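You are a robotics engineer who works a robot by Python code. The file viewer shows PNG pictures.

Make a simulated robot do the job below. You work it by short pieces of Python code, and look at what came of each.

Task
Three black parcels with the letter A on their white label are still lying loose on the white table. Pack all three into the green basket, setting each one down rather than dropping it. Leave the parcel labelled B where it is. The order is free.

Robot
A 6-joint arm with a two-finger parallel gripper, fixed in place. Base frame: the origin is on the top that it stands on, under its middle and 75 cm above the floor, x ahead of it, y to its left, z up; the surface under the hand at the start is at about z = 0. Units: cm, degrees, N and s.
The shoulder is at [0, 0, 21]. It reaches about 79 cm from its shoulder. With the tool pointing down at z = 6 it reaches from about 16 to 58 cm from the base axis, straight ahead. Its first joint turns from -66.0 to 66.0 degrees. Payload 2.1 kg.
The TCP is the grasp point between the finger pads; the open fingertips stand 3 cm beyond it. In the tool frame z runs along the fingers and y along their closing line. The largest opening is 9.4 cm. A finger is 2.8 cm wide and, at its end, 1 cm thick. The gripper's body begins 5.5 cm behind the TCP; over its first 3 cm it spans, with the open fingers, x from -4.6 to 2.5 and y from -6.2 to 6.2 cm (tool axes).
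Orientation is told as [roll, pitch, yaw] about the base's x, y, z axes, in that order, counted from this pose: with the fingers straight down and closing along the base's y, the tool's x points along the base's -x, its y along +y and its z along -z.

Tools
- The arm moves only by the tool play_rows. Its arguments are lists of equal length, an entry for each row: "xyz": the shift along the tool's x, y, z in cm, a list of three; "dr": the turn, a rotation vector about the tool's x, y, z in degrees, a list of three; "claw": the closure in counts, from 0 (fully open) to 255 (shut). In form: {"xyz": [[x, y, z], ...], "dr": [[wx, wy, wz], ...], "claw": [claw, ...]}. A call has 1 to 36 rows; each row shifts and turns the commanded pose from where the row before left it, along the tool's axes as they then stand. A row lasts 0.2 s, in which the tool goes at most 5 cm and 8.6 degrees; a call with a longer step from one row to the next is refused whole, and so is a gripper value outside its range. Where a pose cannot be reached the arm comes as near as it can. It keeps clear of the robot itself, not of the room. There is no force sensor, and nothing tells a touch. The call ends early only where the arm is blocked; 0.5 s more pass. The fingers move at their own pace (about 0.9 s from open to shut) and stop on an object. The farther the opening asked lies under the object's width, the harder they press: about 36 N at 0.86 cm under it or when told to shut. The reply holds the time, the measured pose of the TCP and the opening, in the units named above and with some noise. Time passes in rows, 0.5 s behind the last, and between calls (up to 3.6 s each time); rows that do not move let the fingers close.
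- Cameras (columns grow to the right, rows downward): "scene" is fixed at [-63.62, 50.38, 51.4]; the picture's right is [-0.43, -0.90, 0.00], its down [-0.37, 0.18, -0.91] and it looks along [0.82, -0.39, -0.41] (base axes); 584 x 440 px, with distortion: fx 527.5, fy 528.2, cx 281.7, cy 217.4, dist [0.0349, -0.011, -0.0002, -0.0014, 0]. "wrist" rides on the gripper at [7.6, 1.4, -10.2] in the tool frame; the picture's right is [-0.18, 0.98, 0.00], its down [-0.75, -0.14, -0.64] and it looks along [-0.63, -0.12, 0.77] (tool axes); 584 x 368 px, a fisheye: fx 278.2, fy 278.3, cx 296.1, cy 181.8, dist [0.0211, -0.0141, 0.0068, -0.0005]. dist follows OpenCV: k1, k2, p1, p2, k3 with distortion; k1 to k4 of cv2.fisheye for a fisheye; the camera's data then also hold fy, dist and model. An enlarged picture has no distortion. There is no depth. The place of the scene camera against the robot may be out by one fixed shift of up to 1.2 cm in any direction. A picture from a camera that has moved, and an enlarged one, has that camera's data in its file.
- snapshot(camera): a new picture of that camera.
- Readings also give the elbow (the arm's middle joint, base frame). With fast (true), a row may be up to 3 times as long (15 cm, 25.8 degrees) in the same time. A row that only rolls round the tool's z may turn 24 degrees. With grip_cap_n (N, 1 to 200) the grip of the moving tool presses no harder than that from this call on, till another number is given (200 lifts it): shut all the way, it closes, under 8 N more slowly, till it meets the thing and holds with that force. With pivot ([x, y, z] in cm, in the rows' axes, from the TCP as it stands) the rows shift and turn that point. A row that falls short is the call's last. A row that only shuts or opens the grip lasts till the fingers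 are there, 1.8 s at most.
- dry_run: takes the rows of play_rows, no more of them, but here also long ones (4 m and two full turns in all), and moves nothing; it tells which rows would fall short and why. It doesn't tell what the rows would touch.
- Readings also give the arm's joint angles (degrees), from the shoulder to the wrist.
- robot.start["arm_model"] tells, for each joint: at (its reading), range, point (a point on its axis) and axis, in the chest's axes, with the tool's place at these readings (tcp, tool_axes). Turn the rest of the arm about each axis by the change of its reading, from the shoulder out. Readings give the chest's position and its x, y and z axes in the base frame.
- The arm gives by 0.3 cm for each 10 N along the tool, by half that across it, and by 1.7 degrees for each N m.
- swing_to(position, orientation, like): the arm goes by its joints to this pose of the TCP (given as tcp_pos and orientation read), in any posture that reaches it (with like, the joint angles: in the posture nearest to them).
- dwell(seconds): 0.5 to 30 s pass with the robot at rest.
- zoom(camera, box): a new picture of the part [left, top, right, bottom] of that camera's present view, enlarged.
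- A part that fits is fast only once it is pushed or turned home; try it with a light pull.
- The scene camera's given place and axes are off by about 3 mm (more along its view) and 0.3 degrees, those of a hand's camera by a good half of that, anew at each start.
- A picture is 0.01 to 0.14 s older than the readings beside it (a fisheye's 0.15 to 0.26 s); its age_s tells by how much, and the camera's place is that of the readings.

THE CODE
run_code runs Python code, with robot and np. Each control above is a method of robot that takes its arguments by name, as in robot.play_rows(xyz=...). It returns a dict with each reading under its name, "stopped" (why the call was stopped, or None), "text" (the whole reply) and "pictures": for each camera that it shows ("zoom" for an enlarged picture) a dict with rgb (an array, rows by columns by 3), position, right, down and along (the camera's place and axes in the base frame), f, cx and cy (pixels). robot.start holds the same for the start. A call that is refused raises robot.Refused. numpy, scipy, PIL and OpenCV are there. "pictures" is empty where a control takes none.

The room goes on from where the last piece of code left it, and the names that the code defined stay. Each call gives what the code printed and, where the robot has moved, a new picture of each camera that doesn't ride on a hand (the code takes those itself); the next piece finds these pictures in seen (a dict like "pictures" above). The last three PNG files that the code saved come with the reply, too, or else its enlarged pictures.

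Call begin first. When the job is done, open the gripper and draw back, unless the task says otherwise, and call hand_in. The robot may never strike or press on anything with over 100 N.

Request:
begin()

```text
The code runs in /workdir/runs/start0.
t: 0.0
tcp_pos: [24.32, 11.88, 32.89]
orientation: [0.0, 0.0, 0.0]
finger_gap: 9.4
joint angles: [-26.0, -15.6, 0.0, 73.0, 0.0, 90.0, 26.0]
elbow: [-6.2, -2.64, 45.07]
chest position: [-0.08, -0.12, 20.98]
chest axes: [[1.0, -0.0002, 0.0], [0.0002, 1.0, 0.0], [0.0, 0.0, 1.0]]
at 0 s; pictures: scene
```

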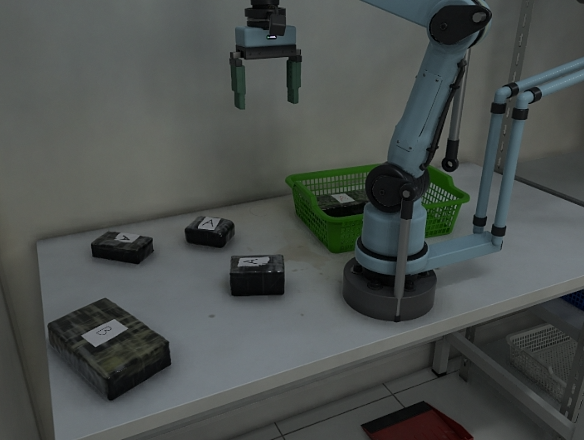

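```python
from PIL import Image
import cv2
print({k:v for k,v in robot.start.items() if k not in('pictures',)})
def save(p,n,s=1):
    im=Image.fromarray(p['rgb'])
    if s!=1: im=im.resize((int(im.width*s),int(im.height*s)),Image.LANCZOS)
    im.save(n)
w=robot.snapshot(camera='wrist')
print({k:v for k,v in w['pictures']['wrist'].items() if k!='rgb'})
save(w['pictures']['wrist'],'w.png',2)
z=robot.zoom(camera='scene',box=[60,180,310,330]); save(z['pictures']['zoom'],'z1.png')
z2=robot.zoom(camera='scene',box=[270,130,490,290]); save(z2['pictures']['zoom'],'z2.png')
print({k:v for k,v in z['pictures']['zoom'].items() if k!='rgb'}, z['pictures']['zoom']['rgb'].shape)
```

```text
{'stopped': None, 'text': 't: 0.0\ntcp_pos: [24.32, 11.88, 32.89]\norientation: [0.0, 0.0, 0.0]\nfinger_gap: 9.4\njoint angles: [-26.0, -15.6, 0.0, 73.0, 0.0, 90.0, 26.0]\nelbow: [-6.2, -2.64, 45.07]\nchest position: [-0.08, -0.12, 20.98]\nchest axes: [[1.0, -0.0002, 0.0], [0.0002, 1.0, 0.0], [0.0, 0.0, 1.0]]', 't': 0.0, 'tcp_pos': [24.32, 11.88, 32.89], 'orientation': [0.0, 0.0, 0.0], 'finger_gap': 9.4, 'joint angles': [-26.0, -15.6, 0.0, 73.0, 0.0, 90.0, 26.0], 'elbow': [-6.2, -2.64, 45.07], 'chest position': [-0.08, -0.12, 20.98], 'chest axes': [[1.0, -0.0002, 0.0], [0.0002, 1.0, 0.0], [0.0, 0.0, 1.0]], 'arm_model': {'at': [-25.95, -15.62, 0.0, 72.95, 0.0, 89.99, 25.95], 'range': [[-64.0, 64.0], [-52.0, 84.0], [0.0, 0.0], [28.0, 167.0], [-164.0, 164.0], [-115.0, 115.0], [-172.0, 172.0]], 'point': [[0.0, 0.0, -11.0], [0.0, 0.0, 0.0], [-1.82, -0.88, 7.22], [-6.05, -2.95, 24.08], [15.44, 7.51, 31.41], [24.43, 11.89, 31.41], [24.43, 11.89, 25.31]], 'axis': [[0.0, 0.0, -1.0], [0.0, 0.0, 0.0], [0.0, 0.0, 0.0], [0.0, 0.0, 0.0], [0.8992, 0.4376, 0.0], [-0.4376, 0.8992, 0.0], [0.0002, 0.0001, -1.0]], 'slides':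 [False, False, False, False, False, False, False], 'tcp': [24.43, 11.89, 11.81], 'tool_axes': [[-1.0, 0.0, -0.0002], [0.0001, 1.0, 0.0001], [0.0002, 0.0001, -1.0]]}}
{'position': array([16.68, 13.2 , 42.99]), 'right': array([ 1.850e-01,  9.828e-01, -8.000e-04]), 'down': array([ 0.7543, -0.1415,  0.641 ]), 'along': array([ 0.6299, -0.1192, -0.7675]), 'f': 278.2, 'cx': 296.1, 'cy': 181.8, 'fy': 278.3, 'dist': array([ 0.0211, -0.0141,  0.0068, -0.0005]), 'model': 'fisheye', 'age_s': 0.231}
{'position': array([-63.62,  50.38,  51.4 ]), 'right': array([-0.4288, -0.9034,  0.    ]), 'down': array([-0.3733,  0.1772, -0.9106]), 'along': array([ 0.8227, -0.3905, -0.4132]), 'f': 1240.5, 'cx': 517.3, 'cy': 133.1, 'age_s': 0.11} (443, 584, 3)
at 0 s; pictures: w.png, z1.png, z2.png
```

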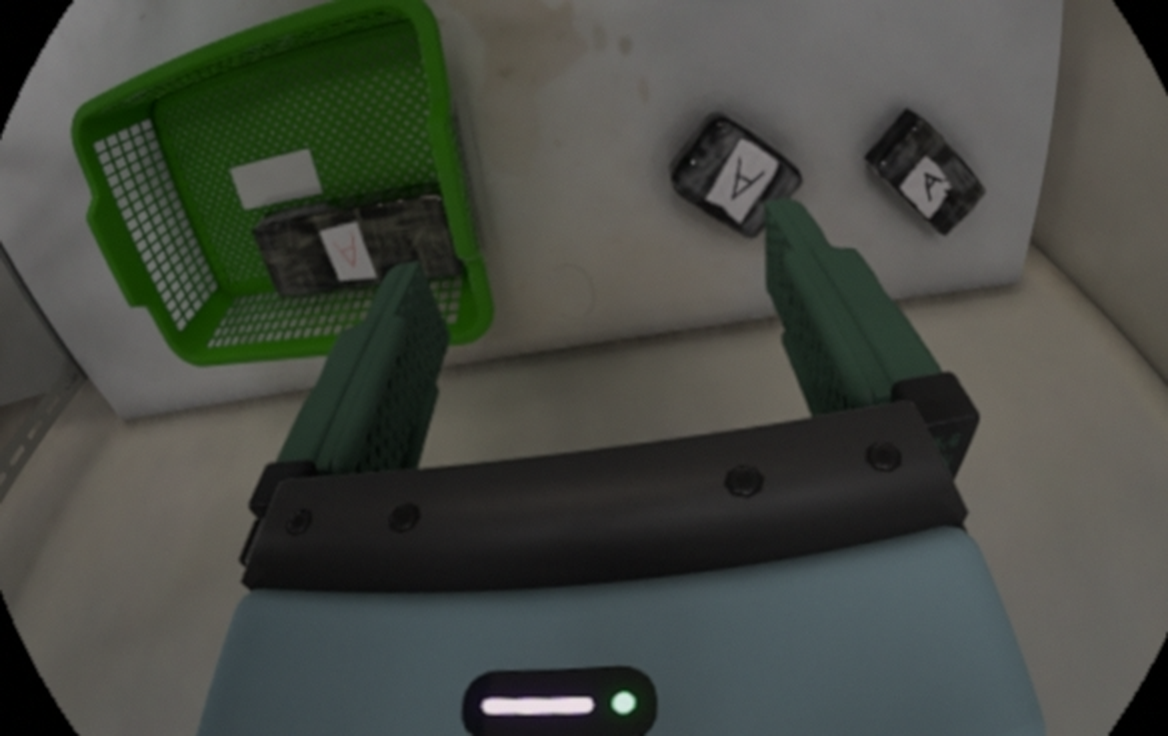

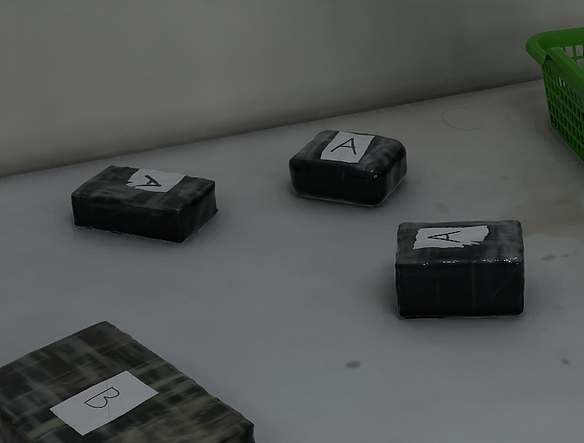

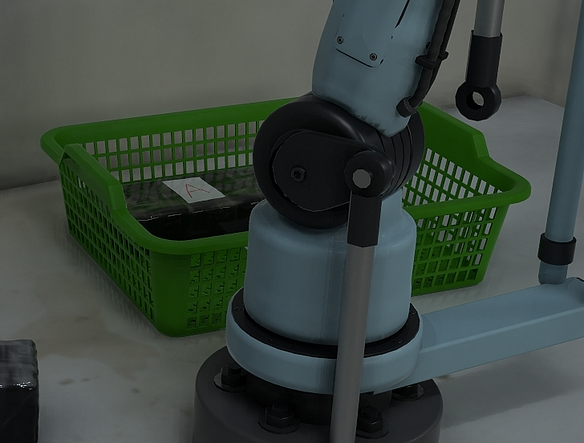

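```python
from scipy.spatial.transform import Rotation as Rot
def ray(p,u,v):
    uv=np.array([[[u,v]]],float)
    K=np.array([[p['f'],0,p['cx']],[0,p.get('fy',p['f']),p['cy']],[0,0,1]])
    if p.get('model')=='fisheye': n=cv2.fisheye.undistortPoints(uv,K,np.array(p['dist']))[0,0]
    elif 'dist' in p: n=cv2.undistortPoints(uv,K,np.array(p['dist']))[0,0]
    else: n=np.array([(u-p['cx'])/p['f'],(v-p['cy'])/p['f']])
    d=n[0]*np.array(p['right'])+n[1]*np.array(p['down'])+np.array(p['along'])
    return np.array(p['position']),d/np.linalg.norm(d)
def bp(p,u,v,z=0):
    o,d=ray(p,u,v); return o+d*(z-o[2])/d[2]
def proj(p,P):
    P=np.asarray(P,float).reshape(-1,3)-np.array(p['position'])
    c=np.stack([P@np.array(p['right']),P@np.array(p['down']),P@np.array(p['along'])],1)
    f=p['f'];fy=p.get('fy',f)
    if p.get('model')=='fisheye':
        r=np.hypot(c[:,0],c[:,1]); th=np.arctan2(r,c[:,2]); k=p['dist']
        td=th*(1+k[0]*th**2+k[1]*th**4+k[2]*th**6+k[3]*th**8)
        s=td/np.maximum(r,1e-9); x=c[:,0]*s;y=c[:,1]*s
    else:
        x=c[:,0]/c[:,2];y=c[:,1]/c[:,2]
        if 'dist' in p:
            k1,k2,p1,p2,k3=p['dist'];r2=x*x+y*y;g=1+k1*r2+k2*r2**2+k3*r2**3
            x,y=x*g+2*p1*x*y+p2*(r2+2*x*x),y*g+p1*(r2+2*y*y)+2*p2*x*y
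    return np.stack([x*f+p['cx'],y*fy+p['cy']],1)
def tri(obs):
    A=np.zeros((3,3));b=np.zeros(3);rs=[]
    for p,u,v in obs:
        o,d=ray(p,u,v);M=np.eye(3)-np.outer(d,d);A+=M;b+=M@o;rs.append((o,M))
    X=np.linalg.solve(A,b)
    return X,[round(float(np.linalg.norm(M@(X-o))),2) for o,M in rs]
def ortho(p,xr,yr,z,s=20,name=None,gain=1.5,grid=5):
    # up=+x, left=+y
    H=int((xr[1]-xr[0])*s);W=int((yr[1]-yr[0])*s)
    X,Y=np.meshgrid(xr[1]-(np.arange(H)+.5)/s,yr[1]-(np.arange(W)+.5)/s,indexing='ij')
    uv=proj(p,np.stack([X,Y,np.full_like(X,z)],-1)).reshape(H,W,2).astype(np.float32)
    im=cv2.remap(p['rgb'],uv[...,0],uv[...,1],cv2.INTER_CUBIC)
    im=np.clip(255*(im/255.*gain)**0.8,0,255).astype(np.uint8)
    if grid:
        ov=im.copy()
        for x in range(int(np.ceil(xr[0]/grid))*grid,int(xr[1])+1,grid):
            r=int((xr[1]-x)*s);cv2.line(ov,(0,r),(W,r),(255,255,0),1);cv2.putText(im,str(x),(2,r-2),0,.45,(255,0,0),1);cv2.putText(ov,str(x),(2,r-2),0,.45,(255,0,0),1)
        for y in range(int(np.ceil(yr[0]/grid))*grid,int(yr[1])+1,grid):
            c=int((yr[1]-y)*s);cv2.line(ov,(c,0),(c,H),(255,255,0),1);cv2.putText(im,str(y),(c+2,12),0,.45,(255,0,0),1);cv2.putText(ov,str(y),(c+2,12),0,.45,(255,0,0),1)
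        im=cv2.addWeighted(im,.65,ov,.35,0)
    if name: Image.fromarray(im).save(name)
    return im
W0=w['pictures']['wrist'];Z1=z['pictures']['zoom'];Z2=z2['pictures']['zoom'];S0=robot.start['pictures']['scene']
np.set_printoptions(precision=2,suppress=True)
ortho(W0,(0,55),(-45,50),0,12,'o.png')
for n,pts in dict(P1=[(75,225),(180,242),(217,211)],P2=[(294,194),(378,206),(407,176)],P3=[(399,318),(523,315)]).items():
    print(n,[bp(Z1,*q) for q in pts])
print('lab P1',tri([(Z1,152,181),(W0,931/2,187/2)]))
print('lab P2',tri([(Z1,346,146),(W0,745/2,180/2)]))
print('lab P0',tri([(Z2,194,189),(W0,347/2,251/2)]))
print('basket',[bp(Z2,*q) for q in [(70,232),(165,336),(482,284)]])
print('B',[bp(S0,*q) for q in [(50,350),(110,400),(171,364)]])
```

```text
P1 [array([37.75, 44.47,  0.  ]), array([30.87, 36.9 ,  0.  ]), array([35.06, 32.82,  0.  ])]
P2 [array([35.34, 25.78,  0.  ]), array([29.87, 19.69,  0.  ]), array([34.39, 15.24,  0.  ])]
P3 [array([12.03, 24.35,  0.  ]), array([ 8.39, 15.72,  0.  ])]
lab P1 (array([35.23, 37.96,  3.99]), [0.03, 0.03])
lab P2 (array([32.7 , 21.46,  5.05]), [0.04, 0.04])
lab P0 (array([ 32.37, -10.47,   5.03]), [0.36, 0.36])
basket [array([38.98, -2.21,  0.  ]), array([18.28,  0.07,  0.  ]), array([ 14.88, -28.3 ,   0.  ])]
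B [array([10.  , 54.11,  0.  ]), array([-4.61, 47.67,  0.  ]), array([-1.07, 38.55,  0.  ])]
at 0 s; pictures: o.png
```

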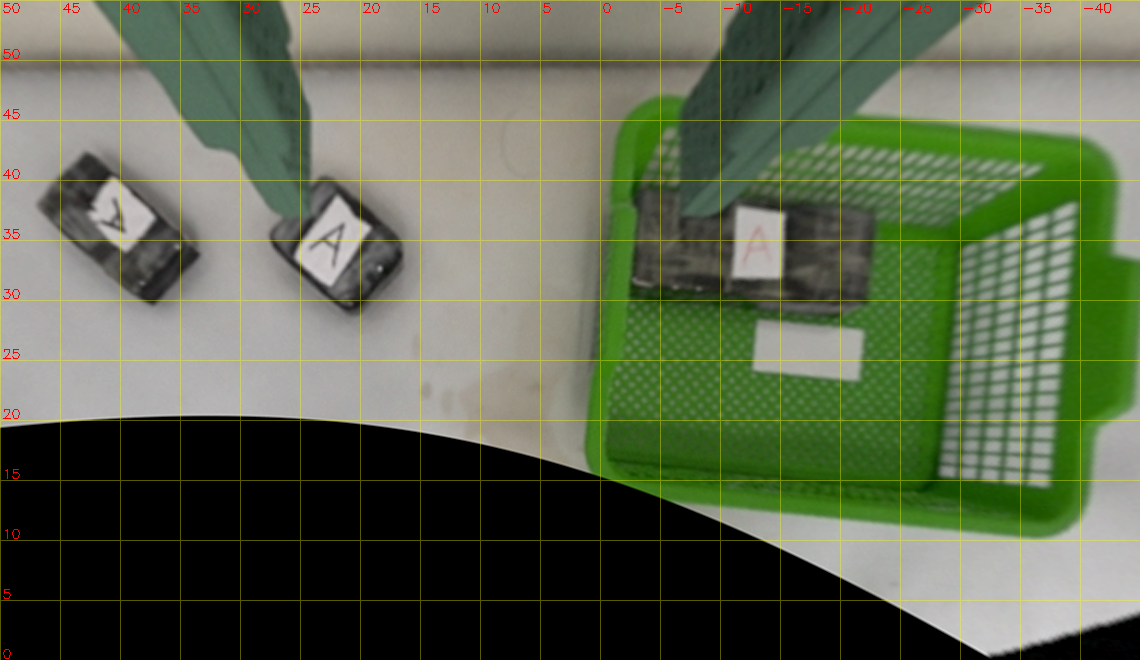

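```python
R0=np.diag([-1.,1,-1])
def Rof(o): return Rot.from_euler('xyz',o,degrees=True).as_matrix()@R0
st={'p':np.array(robot.start['tcp_pos']),'R':Rof([0,0,0]),'claw':0}
def rows_to(p,o,claw=None,v=3.0,wv=6.0,p0=None,Rs=None,ease=True):
    p0=st['p'] if p0 is None else p0; Rs=st['R'] if Rs is None else Rs
    p=np.array(p,float);R1=Rof(o); rv=Rot.from_matrix(Rs.T@R1).as_rotvec()
    n=max(1,int(np.ceil(max(np.linalg.norm(p-p0)/v,np.degrees(np.linalg.norm(rv))/wv))))
    if ease and n>=2:
        wts=np.array([.35,.7]+[1]*(n-2)+[.65,.3]); 
    else: wts=np.ones(n)
    s=np.concatenate([[0],np.cumsum(wts)/wts.sum()])
    xyz=[];dr=[]
    for i in range(len(wts)):
        Ri=Rs@Rot.from_rotvec(rv*s[i]).as_matrix()
        xyz.append((Ri.T@((p-p0)*(s[i+1]-s[i]))).tolist());dr.append(np.degrees(rv*(s[i+1]-s[i])).tolist())
    c=st['claw'] if claw is None else claw
    return dict(xyz=xyz,dr=dr,claw=[c]*len(xyz)),R1
def show(r): print('t',r['t'],'pos',r['tcp_pos'],'ori',r['orientation'],'gap',r['finger_gap'],'J',r['joint angles'],'stopped',r['stopped'])
def go(p,o,claw=None,v=3.0,wv=6.0,**kw):
    rows,R1=rows_to(p,o,claw,v,wv)
    n=len(rows['xyz'])
    for i in range(0,n,36):
        r=robot.play_rows(**{k:x[i:i+36] for k,x in rows.items()},**kw)
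        if r['stopped']:
            show(r);print(r['text']);st['p']=np.array(r['tcp_pos']);st['R']=Rof(r['orientation']);raise RuntimeError('stopped')
    st['p']=np.array(p,float);st['R']=R1;st['claw']=rows['claw'][-1];st['r']=r
    show(r)
    if np.linalg.norm(np.array(r['tcp_pos'])-st['p'])>0.6: print('!! off',r['text'])
    return r
def dry(p,o):
    rows,_=rows_to(p,o,v=5,wv=8.5,ease=False); print(robot.dry_run(**rows)['text'])
def grip(c,n=1,**kw):
    r=robot.play_rows(xyz=[[0,0,0]]*n,dr=[[0,0,0]]*n,claw=[c]*n,**kw);st['claw']=c;show(r);return r
def wr(name=None,s=2):
    robot.dwell(seconds=0.5)
    p=robot.snapshot(camera='wrist')['pictures']['wrist']
    if name: save(p,name,s)
    return p
dry([15,21,24],[0,0,55])
go([17,22,25],[0,0,52])
W1=wr('w.png')
ortho(W1,(0,45),(5,55),5,20,'o.png')
```

```text
every row is in reach
t 2.7 pos [17.28, 21.99, 24.81] ori [0.0, 0.0, 51.9] gap 9.4 J [-52.0, -16.5, 0.0, 91.1, 0.0, 90.0, 0.1] stopped None
at 3 s; pictures: scene, w.png, o.png
```

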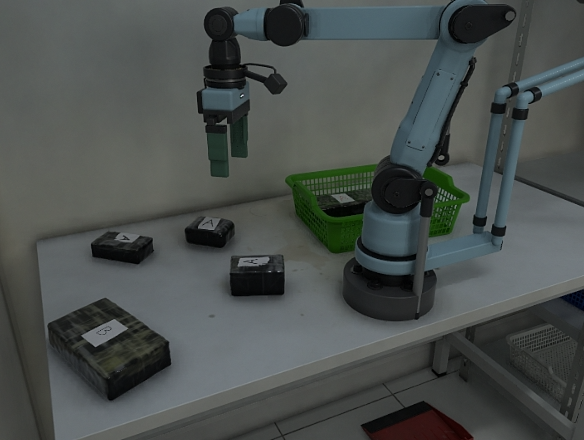

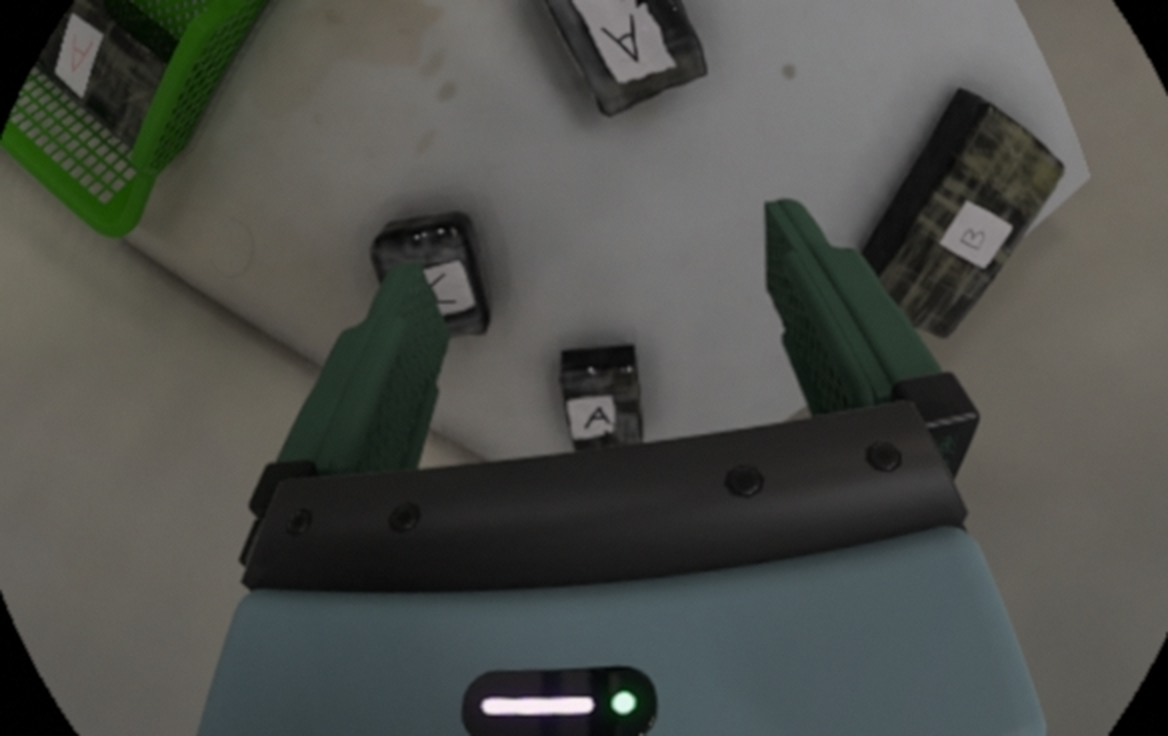

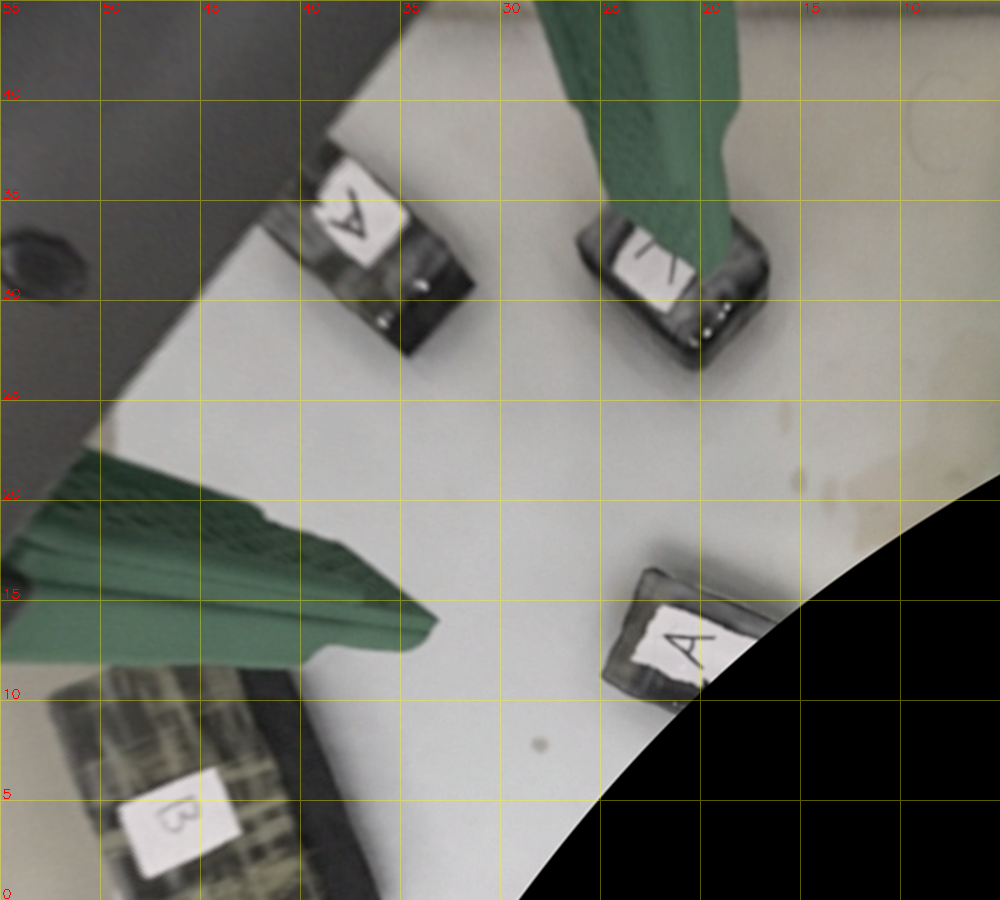

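```python
go([14,19,22],[0,20,58])
W2=wr('w.png')
ortho(W2,(2,27),(8,33),6,36,'o.png',gain=1.8)
Z3=robot.zoom(camera='scene',box=[208,238,306,312])['pictures']['zoom']
Image.fromarray(np.clip(255*(Z3['rgb']/255*2.)**.7,0,255).astype(np.uint8)).resize((1168,int(Z3['rgb'].shape[0]*2)),Image.LANCZOS).save('z.png')
```

```text
t 4.8 pos [14.05, 19.17, 21.87] ori [-0.1, 20.0, 58.1] gap 9.4 J [-54.6, -9.0, 0.0, 102.4, -1.4, 110.0, -3.7] stopped None
at 5 s; pictures: scene, w.png, o.png, z.png
```

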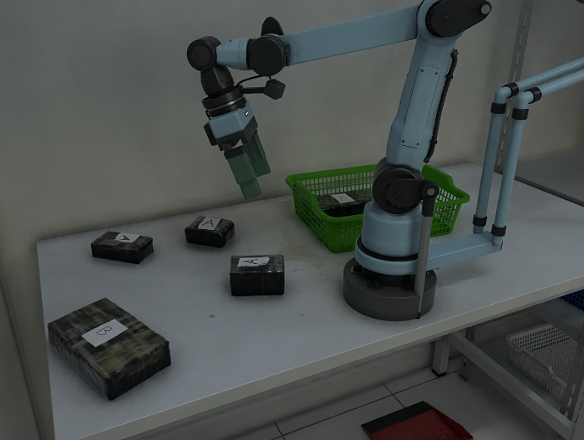

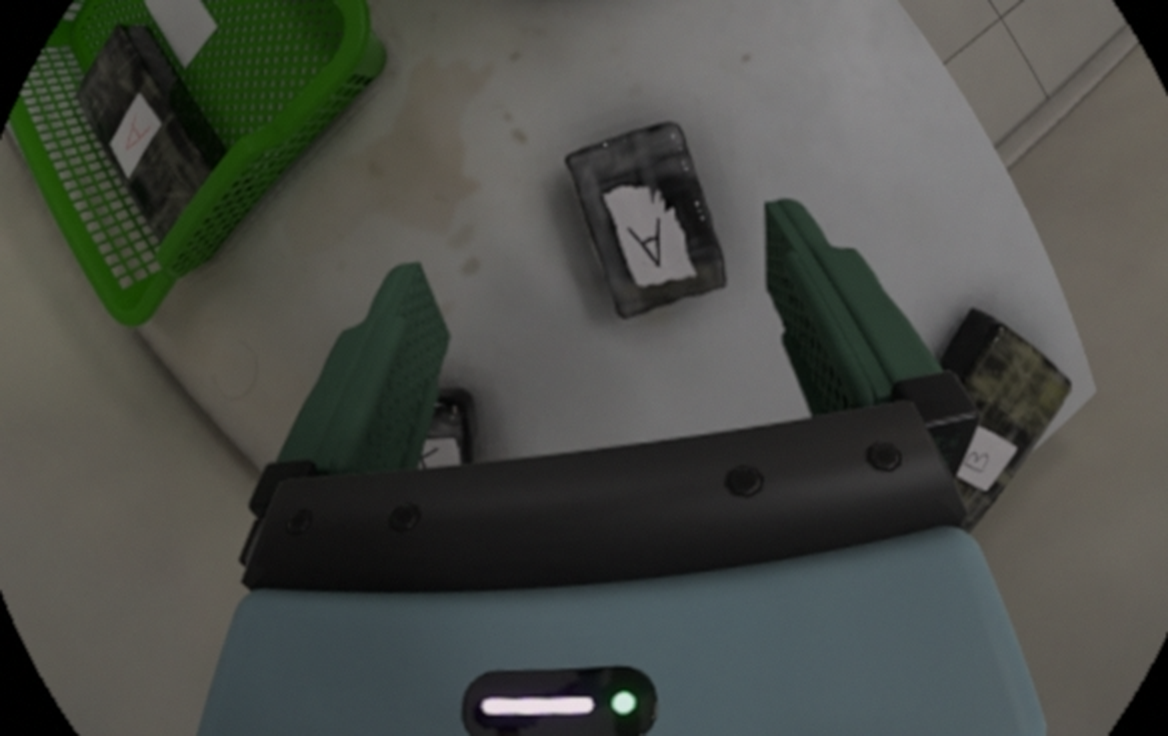

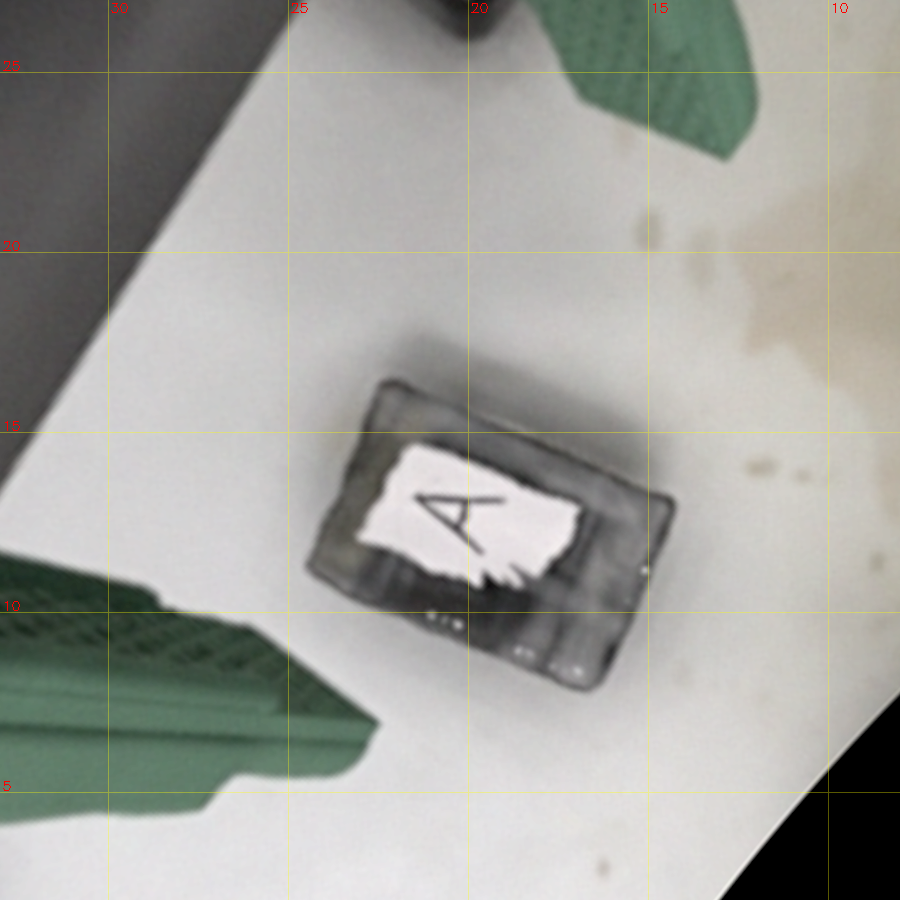

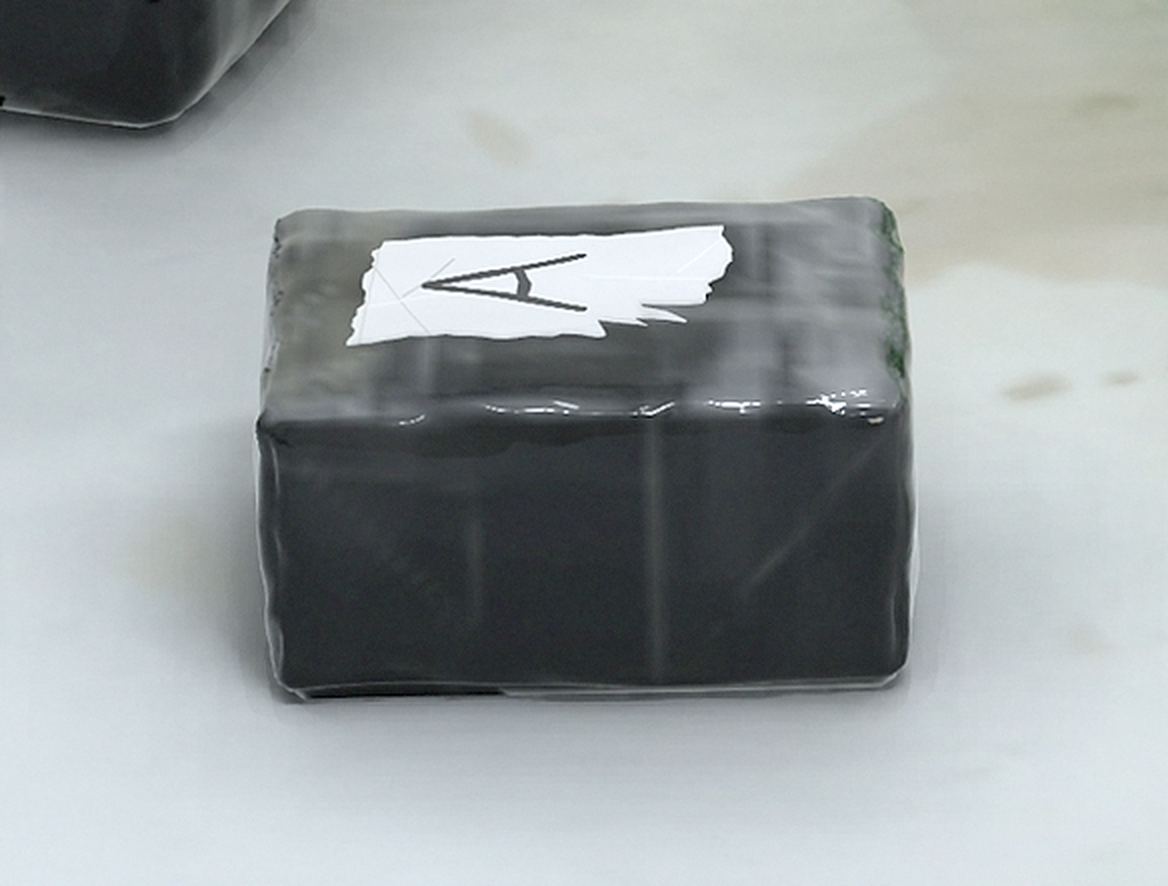

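```python
print('A tip',tri([(Z3,423/2,286/2),(W2,659/2,266/2),(W1,637/2,60/2)]))
print('lab c',tri([(Z3,347/2,345/2),(W2,696/2,275/2),(W1,676/2,65/2)]))
print('table spot',tri([(Z1,352,365),(W1,789/2,71/2)]))
print('table spot2',tri([(Z3,1035/2,387/2),(W2,519/2,136/2)]))
print('table spot3',tri([(Z3,497/2,137/2),(W1,428/2,139/2),(W0,644/2,88/2)]))
print('table spot4',tri([(W2,470/2,266/2),(W1,447/2,91/2),(W0,625/2,44/2)]))
go([29,26,22],[0,20,46])
W3=wr('w.png')
ortho(W3,(22,47),(12,50),4.5,30,'o.png',gain=1.8)
Z4=robot.zoom(camera='scene',box=[80,195,245,280])['pictures']['zoom']
def bright(p,n,s=2,g=2.):
    Image.fromarray(np.clip(255*(p['rgb']/255*g)**.7,0,255).astype(np.uint8)).resize((int(p['rgb'].shape[1]*s),int(p['rgb'].shape[0]*s)),Image.LANCZOS).save(n)
bright(Z4,'z.png')
```

```text
A tip (array([13.13, 21.56,  5.76]), [0.14, 0.06, 0.12])
lab c (array([11.96, 23.2 ,  5.76]), [0.12, 0.07, 0.12])
table spot (array([ 7.18, 29.71,  0.43]), [0.04, 0.04])
table spot2 (array([14.52, 10.73,  0.55]), [0.21, 0.21])
table spot3 (array([25.74, 15.42,  0.79]), [0.2, 0.26, 0.14])
table spot4 (array([22.4 , 14.66,  0.48]), [0.06, 0.17, 0.15])
t 7.3 pos [29.08, 26.07, 21.94] ori [-0.1, 20.3, 46.1] gap 9.4 J [-42.6, 26.3, 0.0, 97.1, -1.4, 110.3, -3.9] stopped None
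at 8 s; pictures: scene, w.png, o.png, z.png
```

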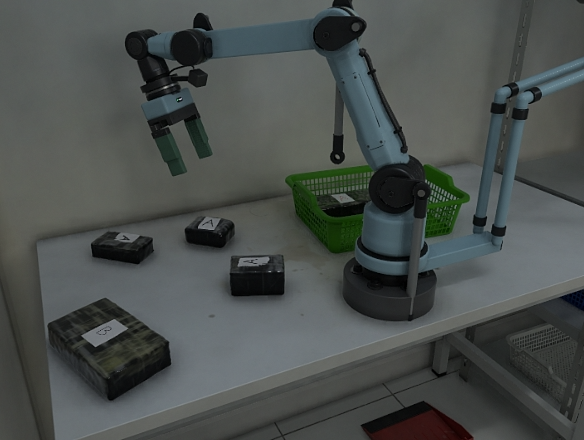

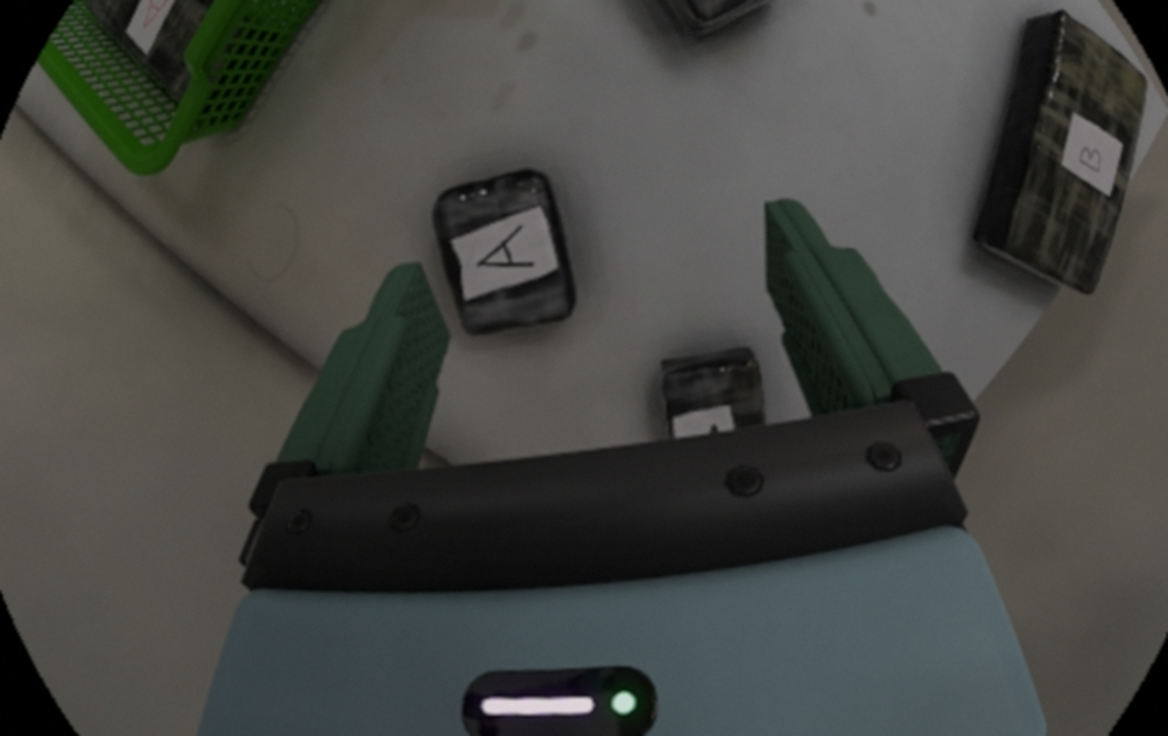

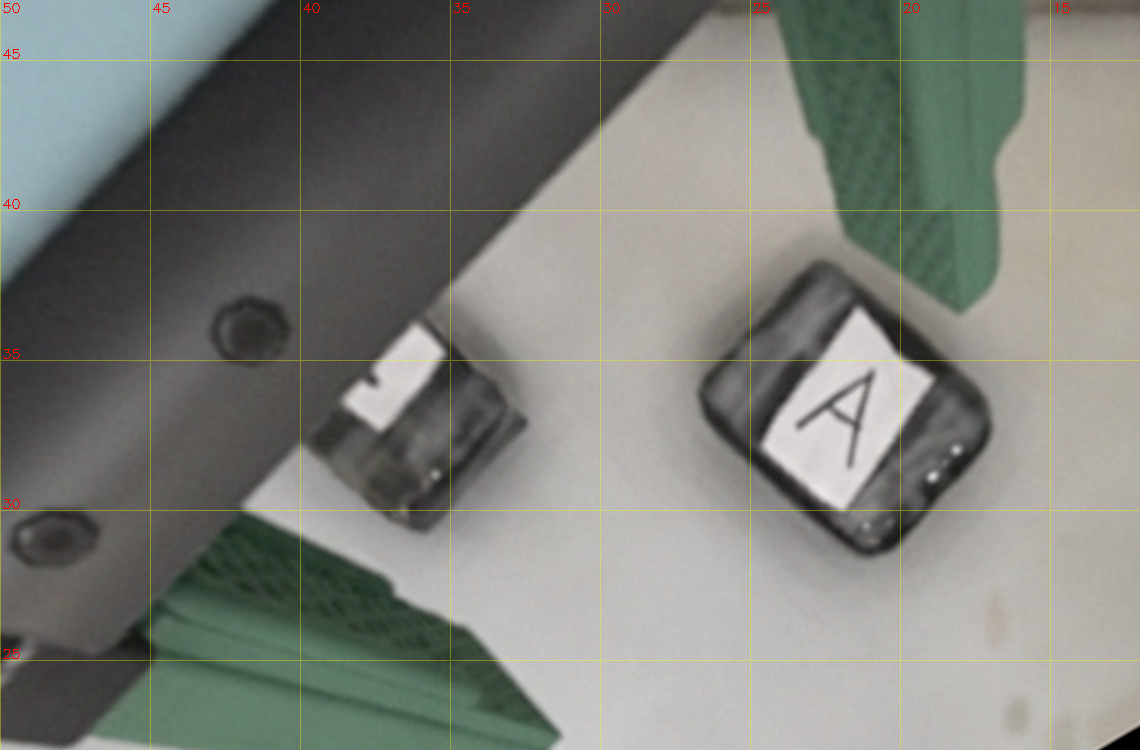

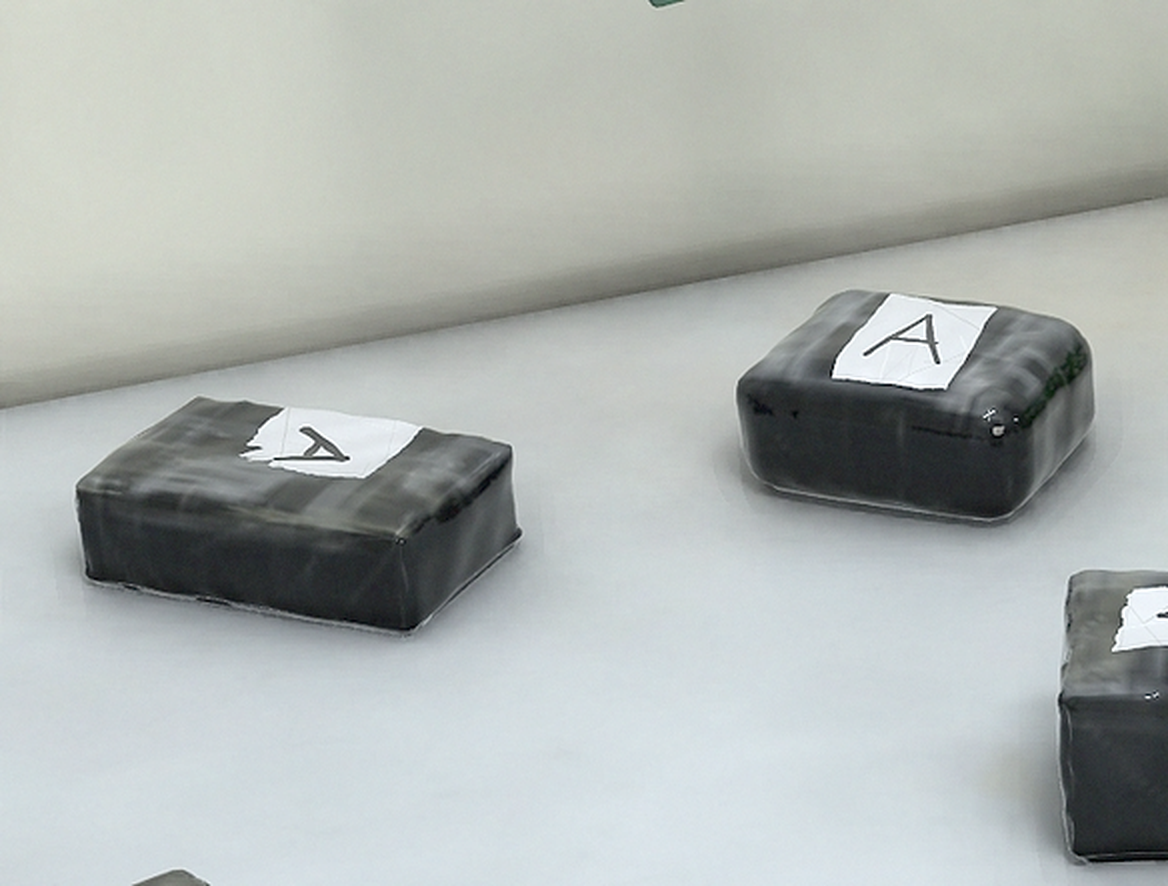

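```python
go([34,37,20],[0,15,48])
W4=wr()
ortho(W4,(25,47),(27,49),3.8,40,'o.png',gain=1.8)
go([30,10,28],[0,15,15])
go([26,-13,28],[0,20,-5])
W5=wr('w.png')
ortho(W5,(8,46),(-38,6),0.5,25,'o2.png',gain=1.8)
```

```text
t 9.6 pos [34.2, 37.14, 19.98] ori [-0.1, 15.0, 48.1] gap 9.4 J [-47.3, 56.7, 0.0, 80.5, -0.3, 105.1, -0.8] stopped None
t 12.9 pos [30.02, 9.98, 27.98] ori [0.2, 15.1, 14.8] gap 9.4 J [-17.8, 3.9, 0.0, 87.9, 0.9, 105.0, 3.1] stopped None
t 15.3 pos [26.08, -12.94, 27.97] ori [-0.1, 19.9, -4.9] gap 9.4 J [22.4, 1.0, 0.0, 89.3, -6.2, 109.0, -18.6] stopped None
at 16 s; pictures: scene, o.png, w.png, o2.png
```

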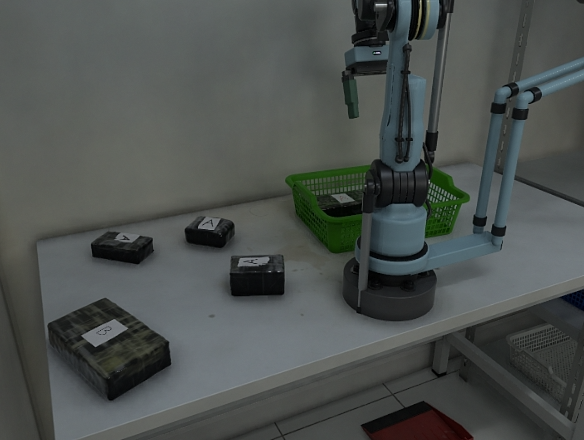

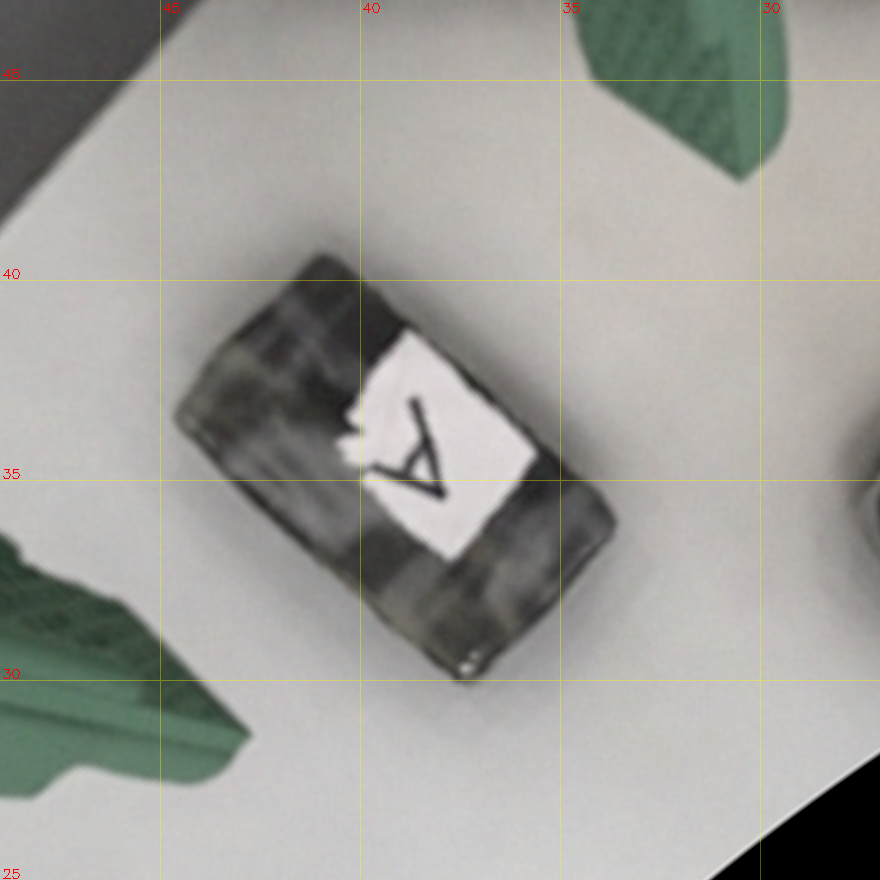

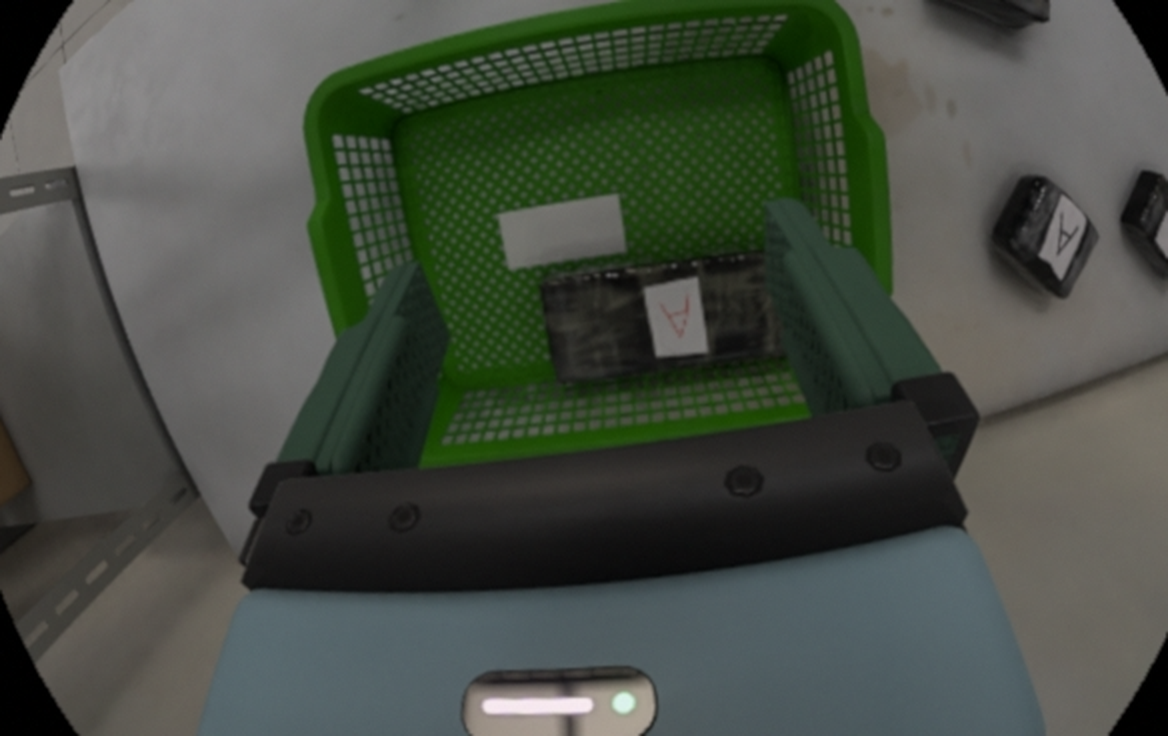

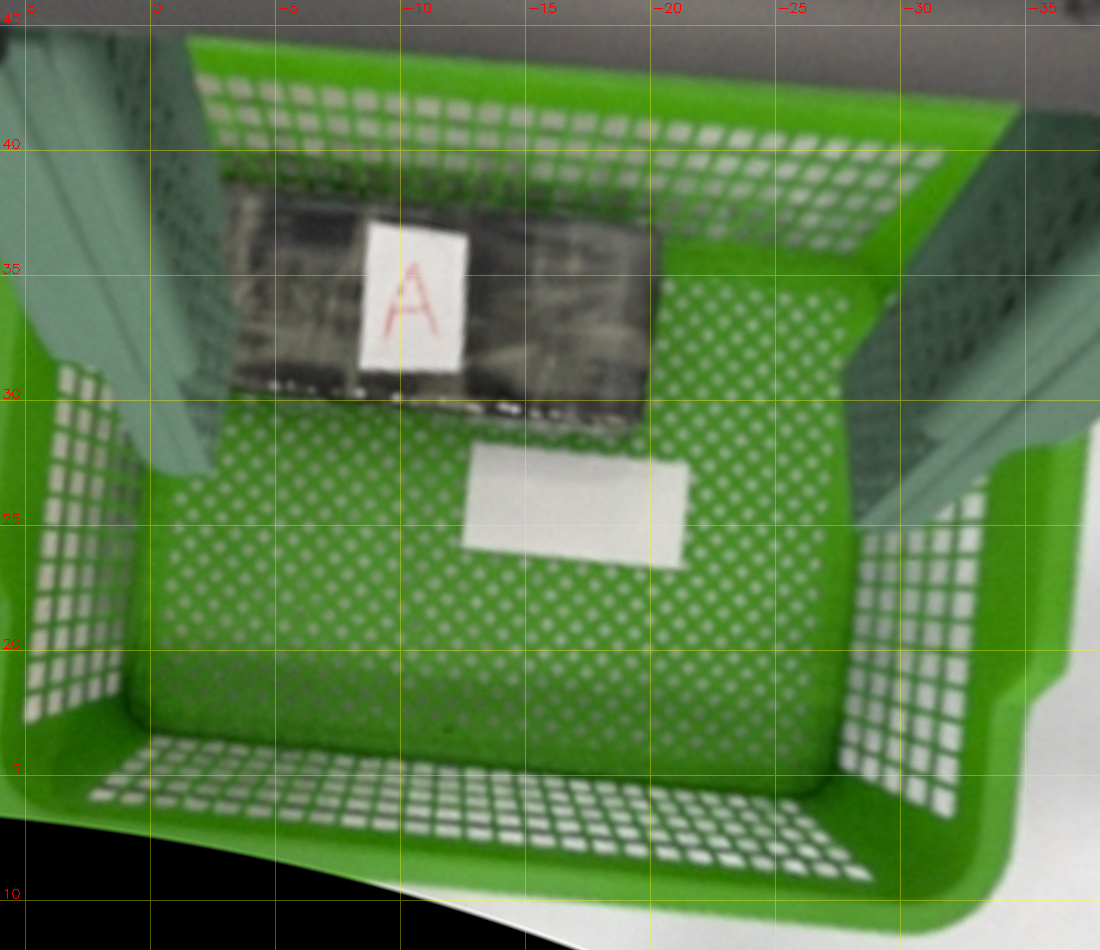

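```python
for a,b in [((499,214),(231,169)),((618,195),(309,149)),((627,251),(322,192)),((509,269),(247,208))]:
    print('sticker',tri([(W5,a[0]/2,a[1]/2),(W0,b[0]/2,b[1]/2)]))
for a,b in [((644,287),(320,230)),((697,277),(357,221)),((708,351),(376,276)),((656,357),(339,280))]:
    print('P0 label',tri([(W5,a[0]/2,a[1]/2),(W0,b[0]/2,b[1]/2)]))
zz=robot.zoom(camera='wrist',box=[220,70,360,170])['pictures']['zoom'];bright(zz,'z.png',1.5,1.3)
go([23,-22,24],[0,12,-5])
W6=wr('w.png')
ims=[ortho(p,(8,46),(-38,6),10.5,13,gain=1.8) for p in (W0,W5,W6,Z2)]
Image.fromarray(np.vstack([np.hstack(ims[:2]),np.hstack(ims[2:])])).save('o.png')
```

```text
sticker (array([ 23.36, -21.08,   0.33]), [0.01, 0.01])
sticker (array([ 24.27, -12.48,   0.29]), [0.02, 0.02])
sticker (array([ 28.31, -12.85,   0.39]), [0.03, 0.03])
sticker (array([ 27.52, -21.66,  -0.12]), [0.02, 0.02])
P0 label (array([ 30.35, -12.19,   4.18]), [0.02, 0.02])
P0 label (array([30.52, -8.64,  4.07]), [0.03, 0.03])
P0 label (array([35.67, -8.96,  4.27]), [0.02, 0.02])
P0 label (array([ 35.23, -12.51,   4.3 ]), [0.03, 0.03])
t 17.4 pos [23.03, -22.08, 23.9] ori [0.1, 12.0, -5.0] gap 9.4 J [39.7, 0.7, 0.0, 96.7, -6.8, 99.9, -35.2] stopped None
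at 18 s; pictures: scene, z.png, w.png, o.png
```

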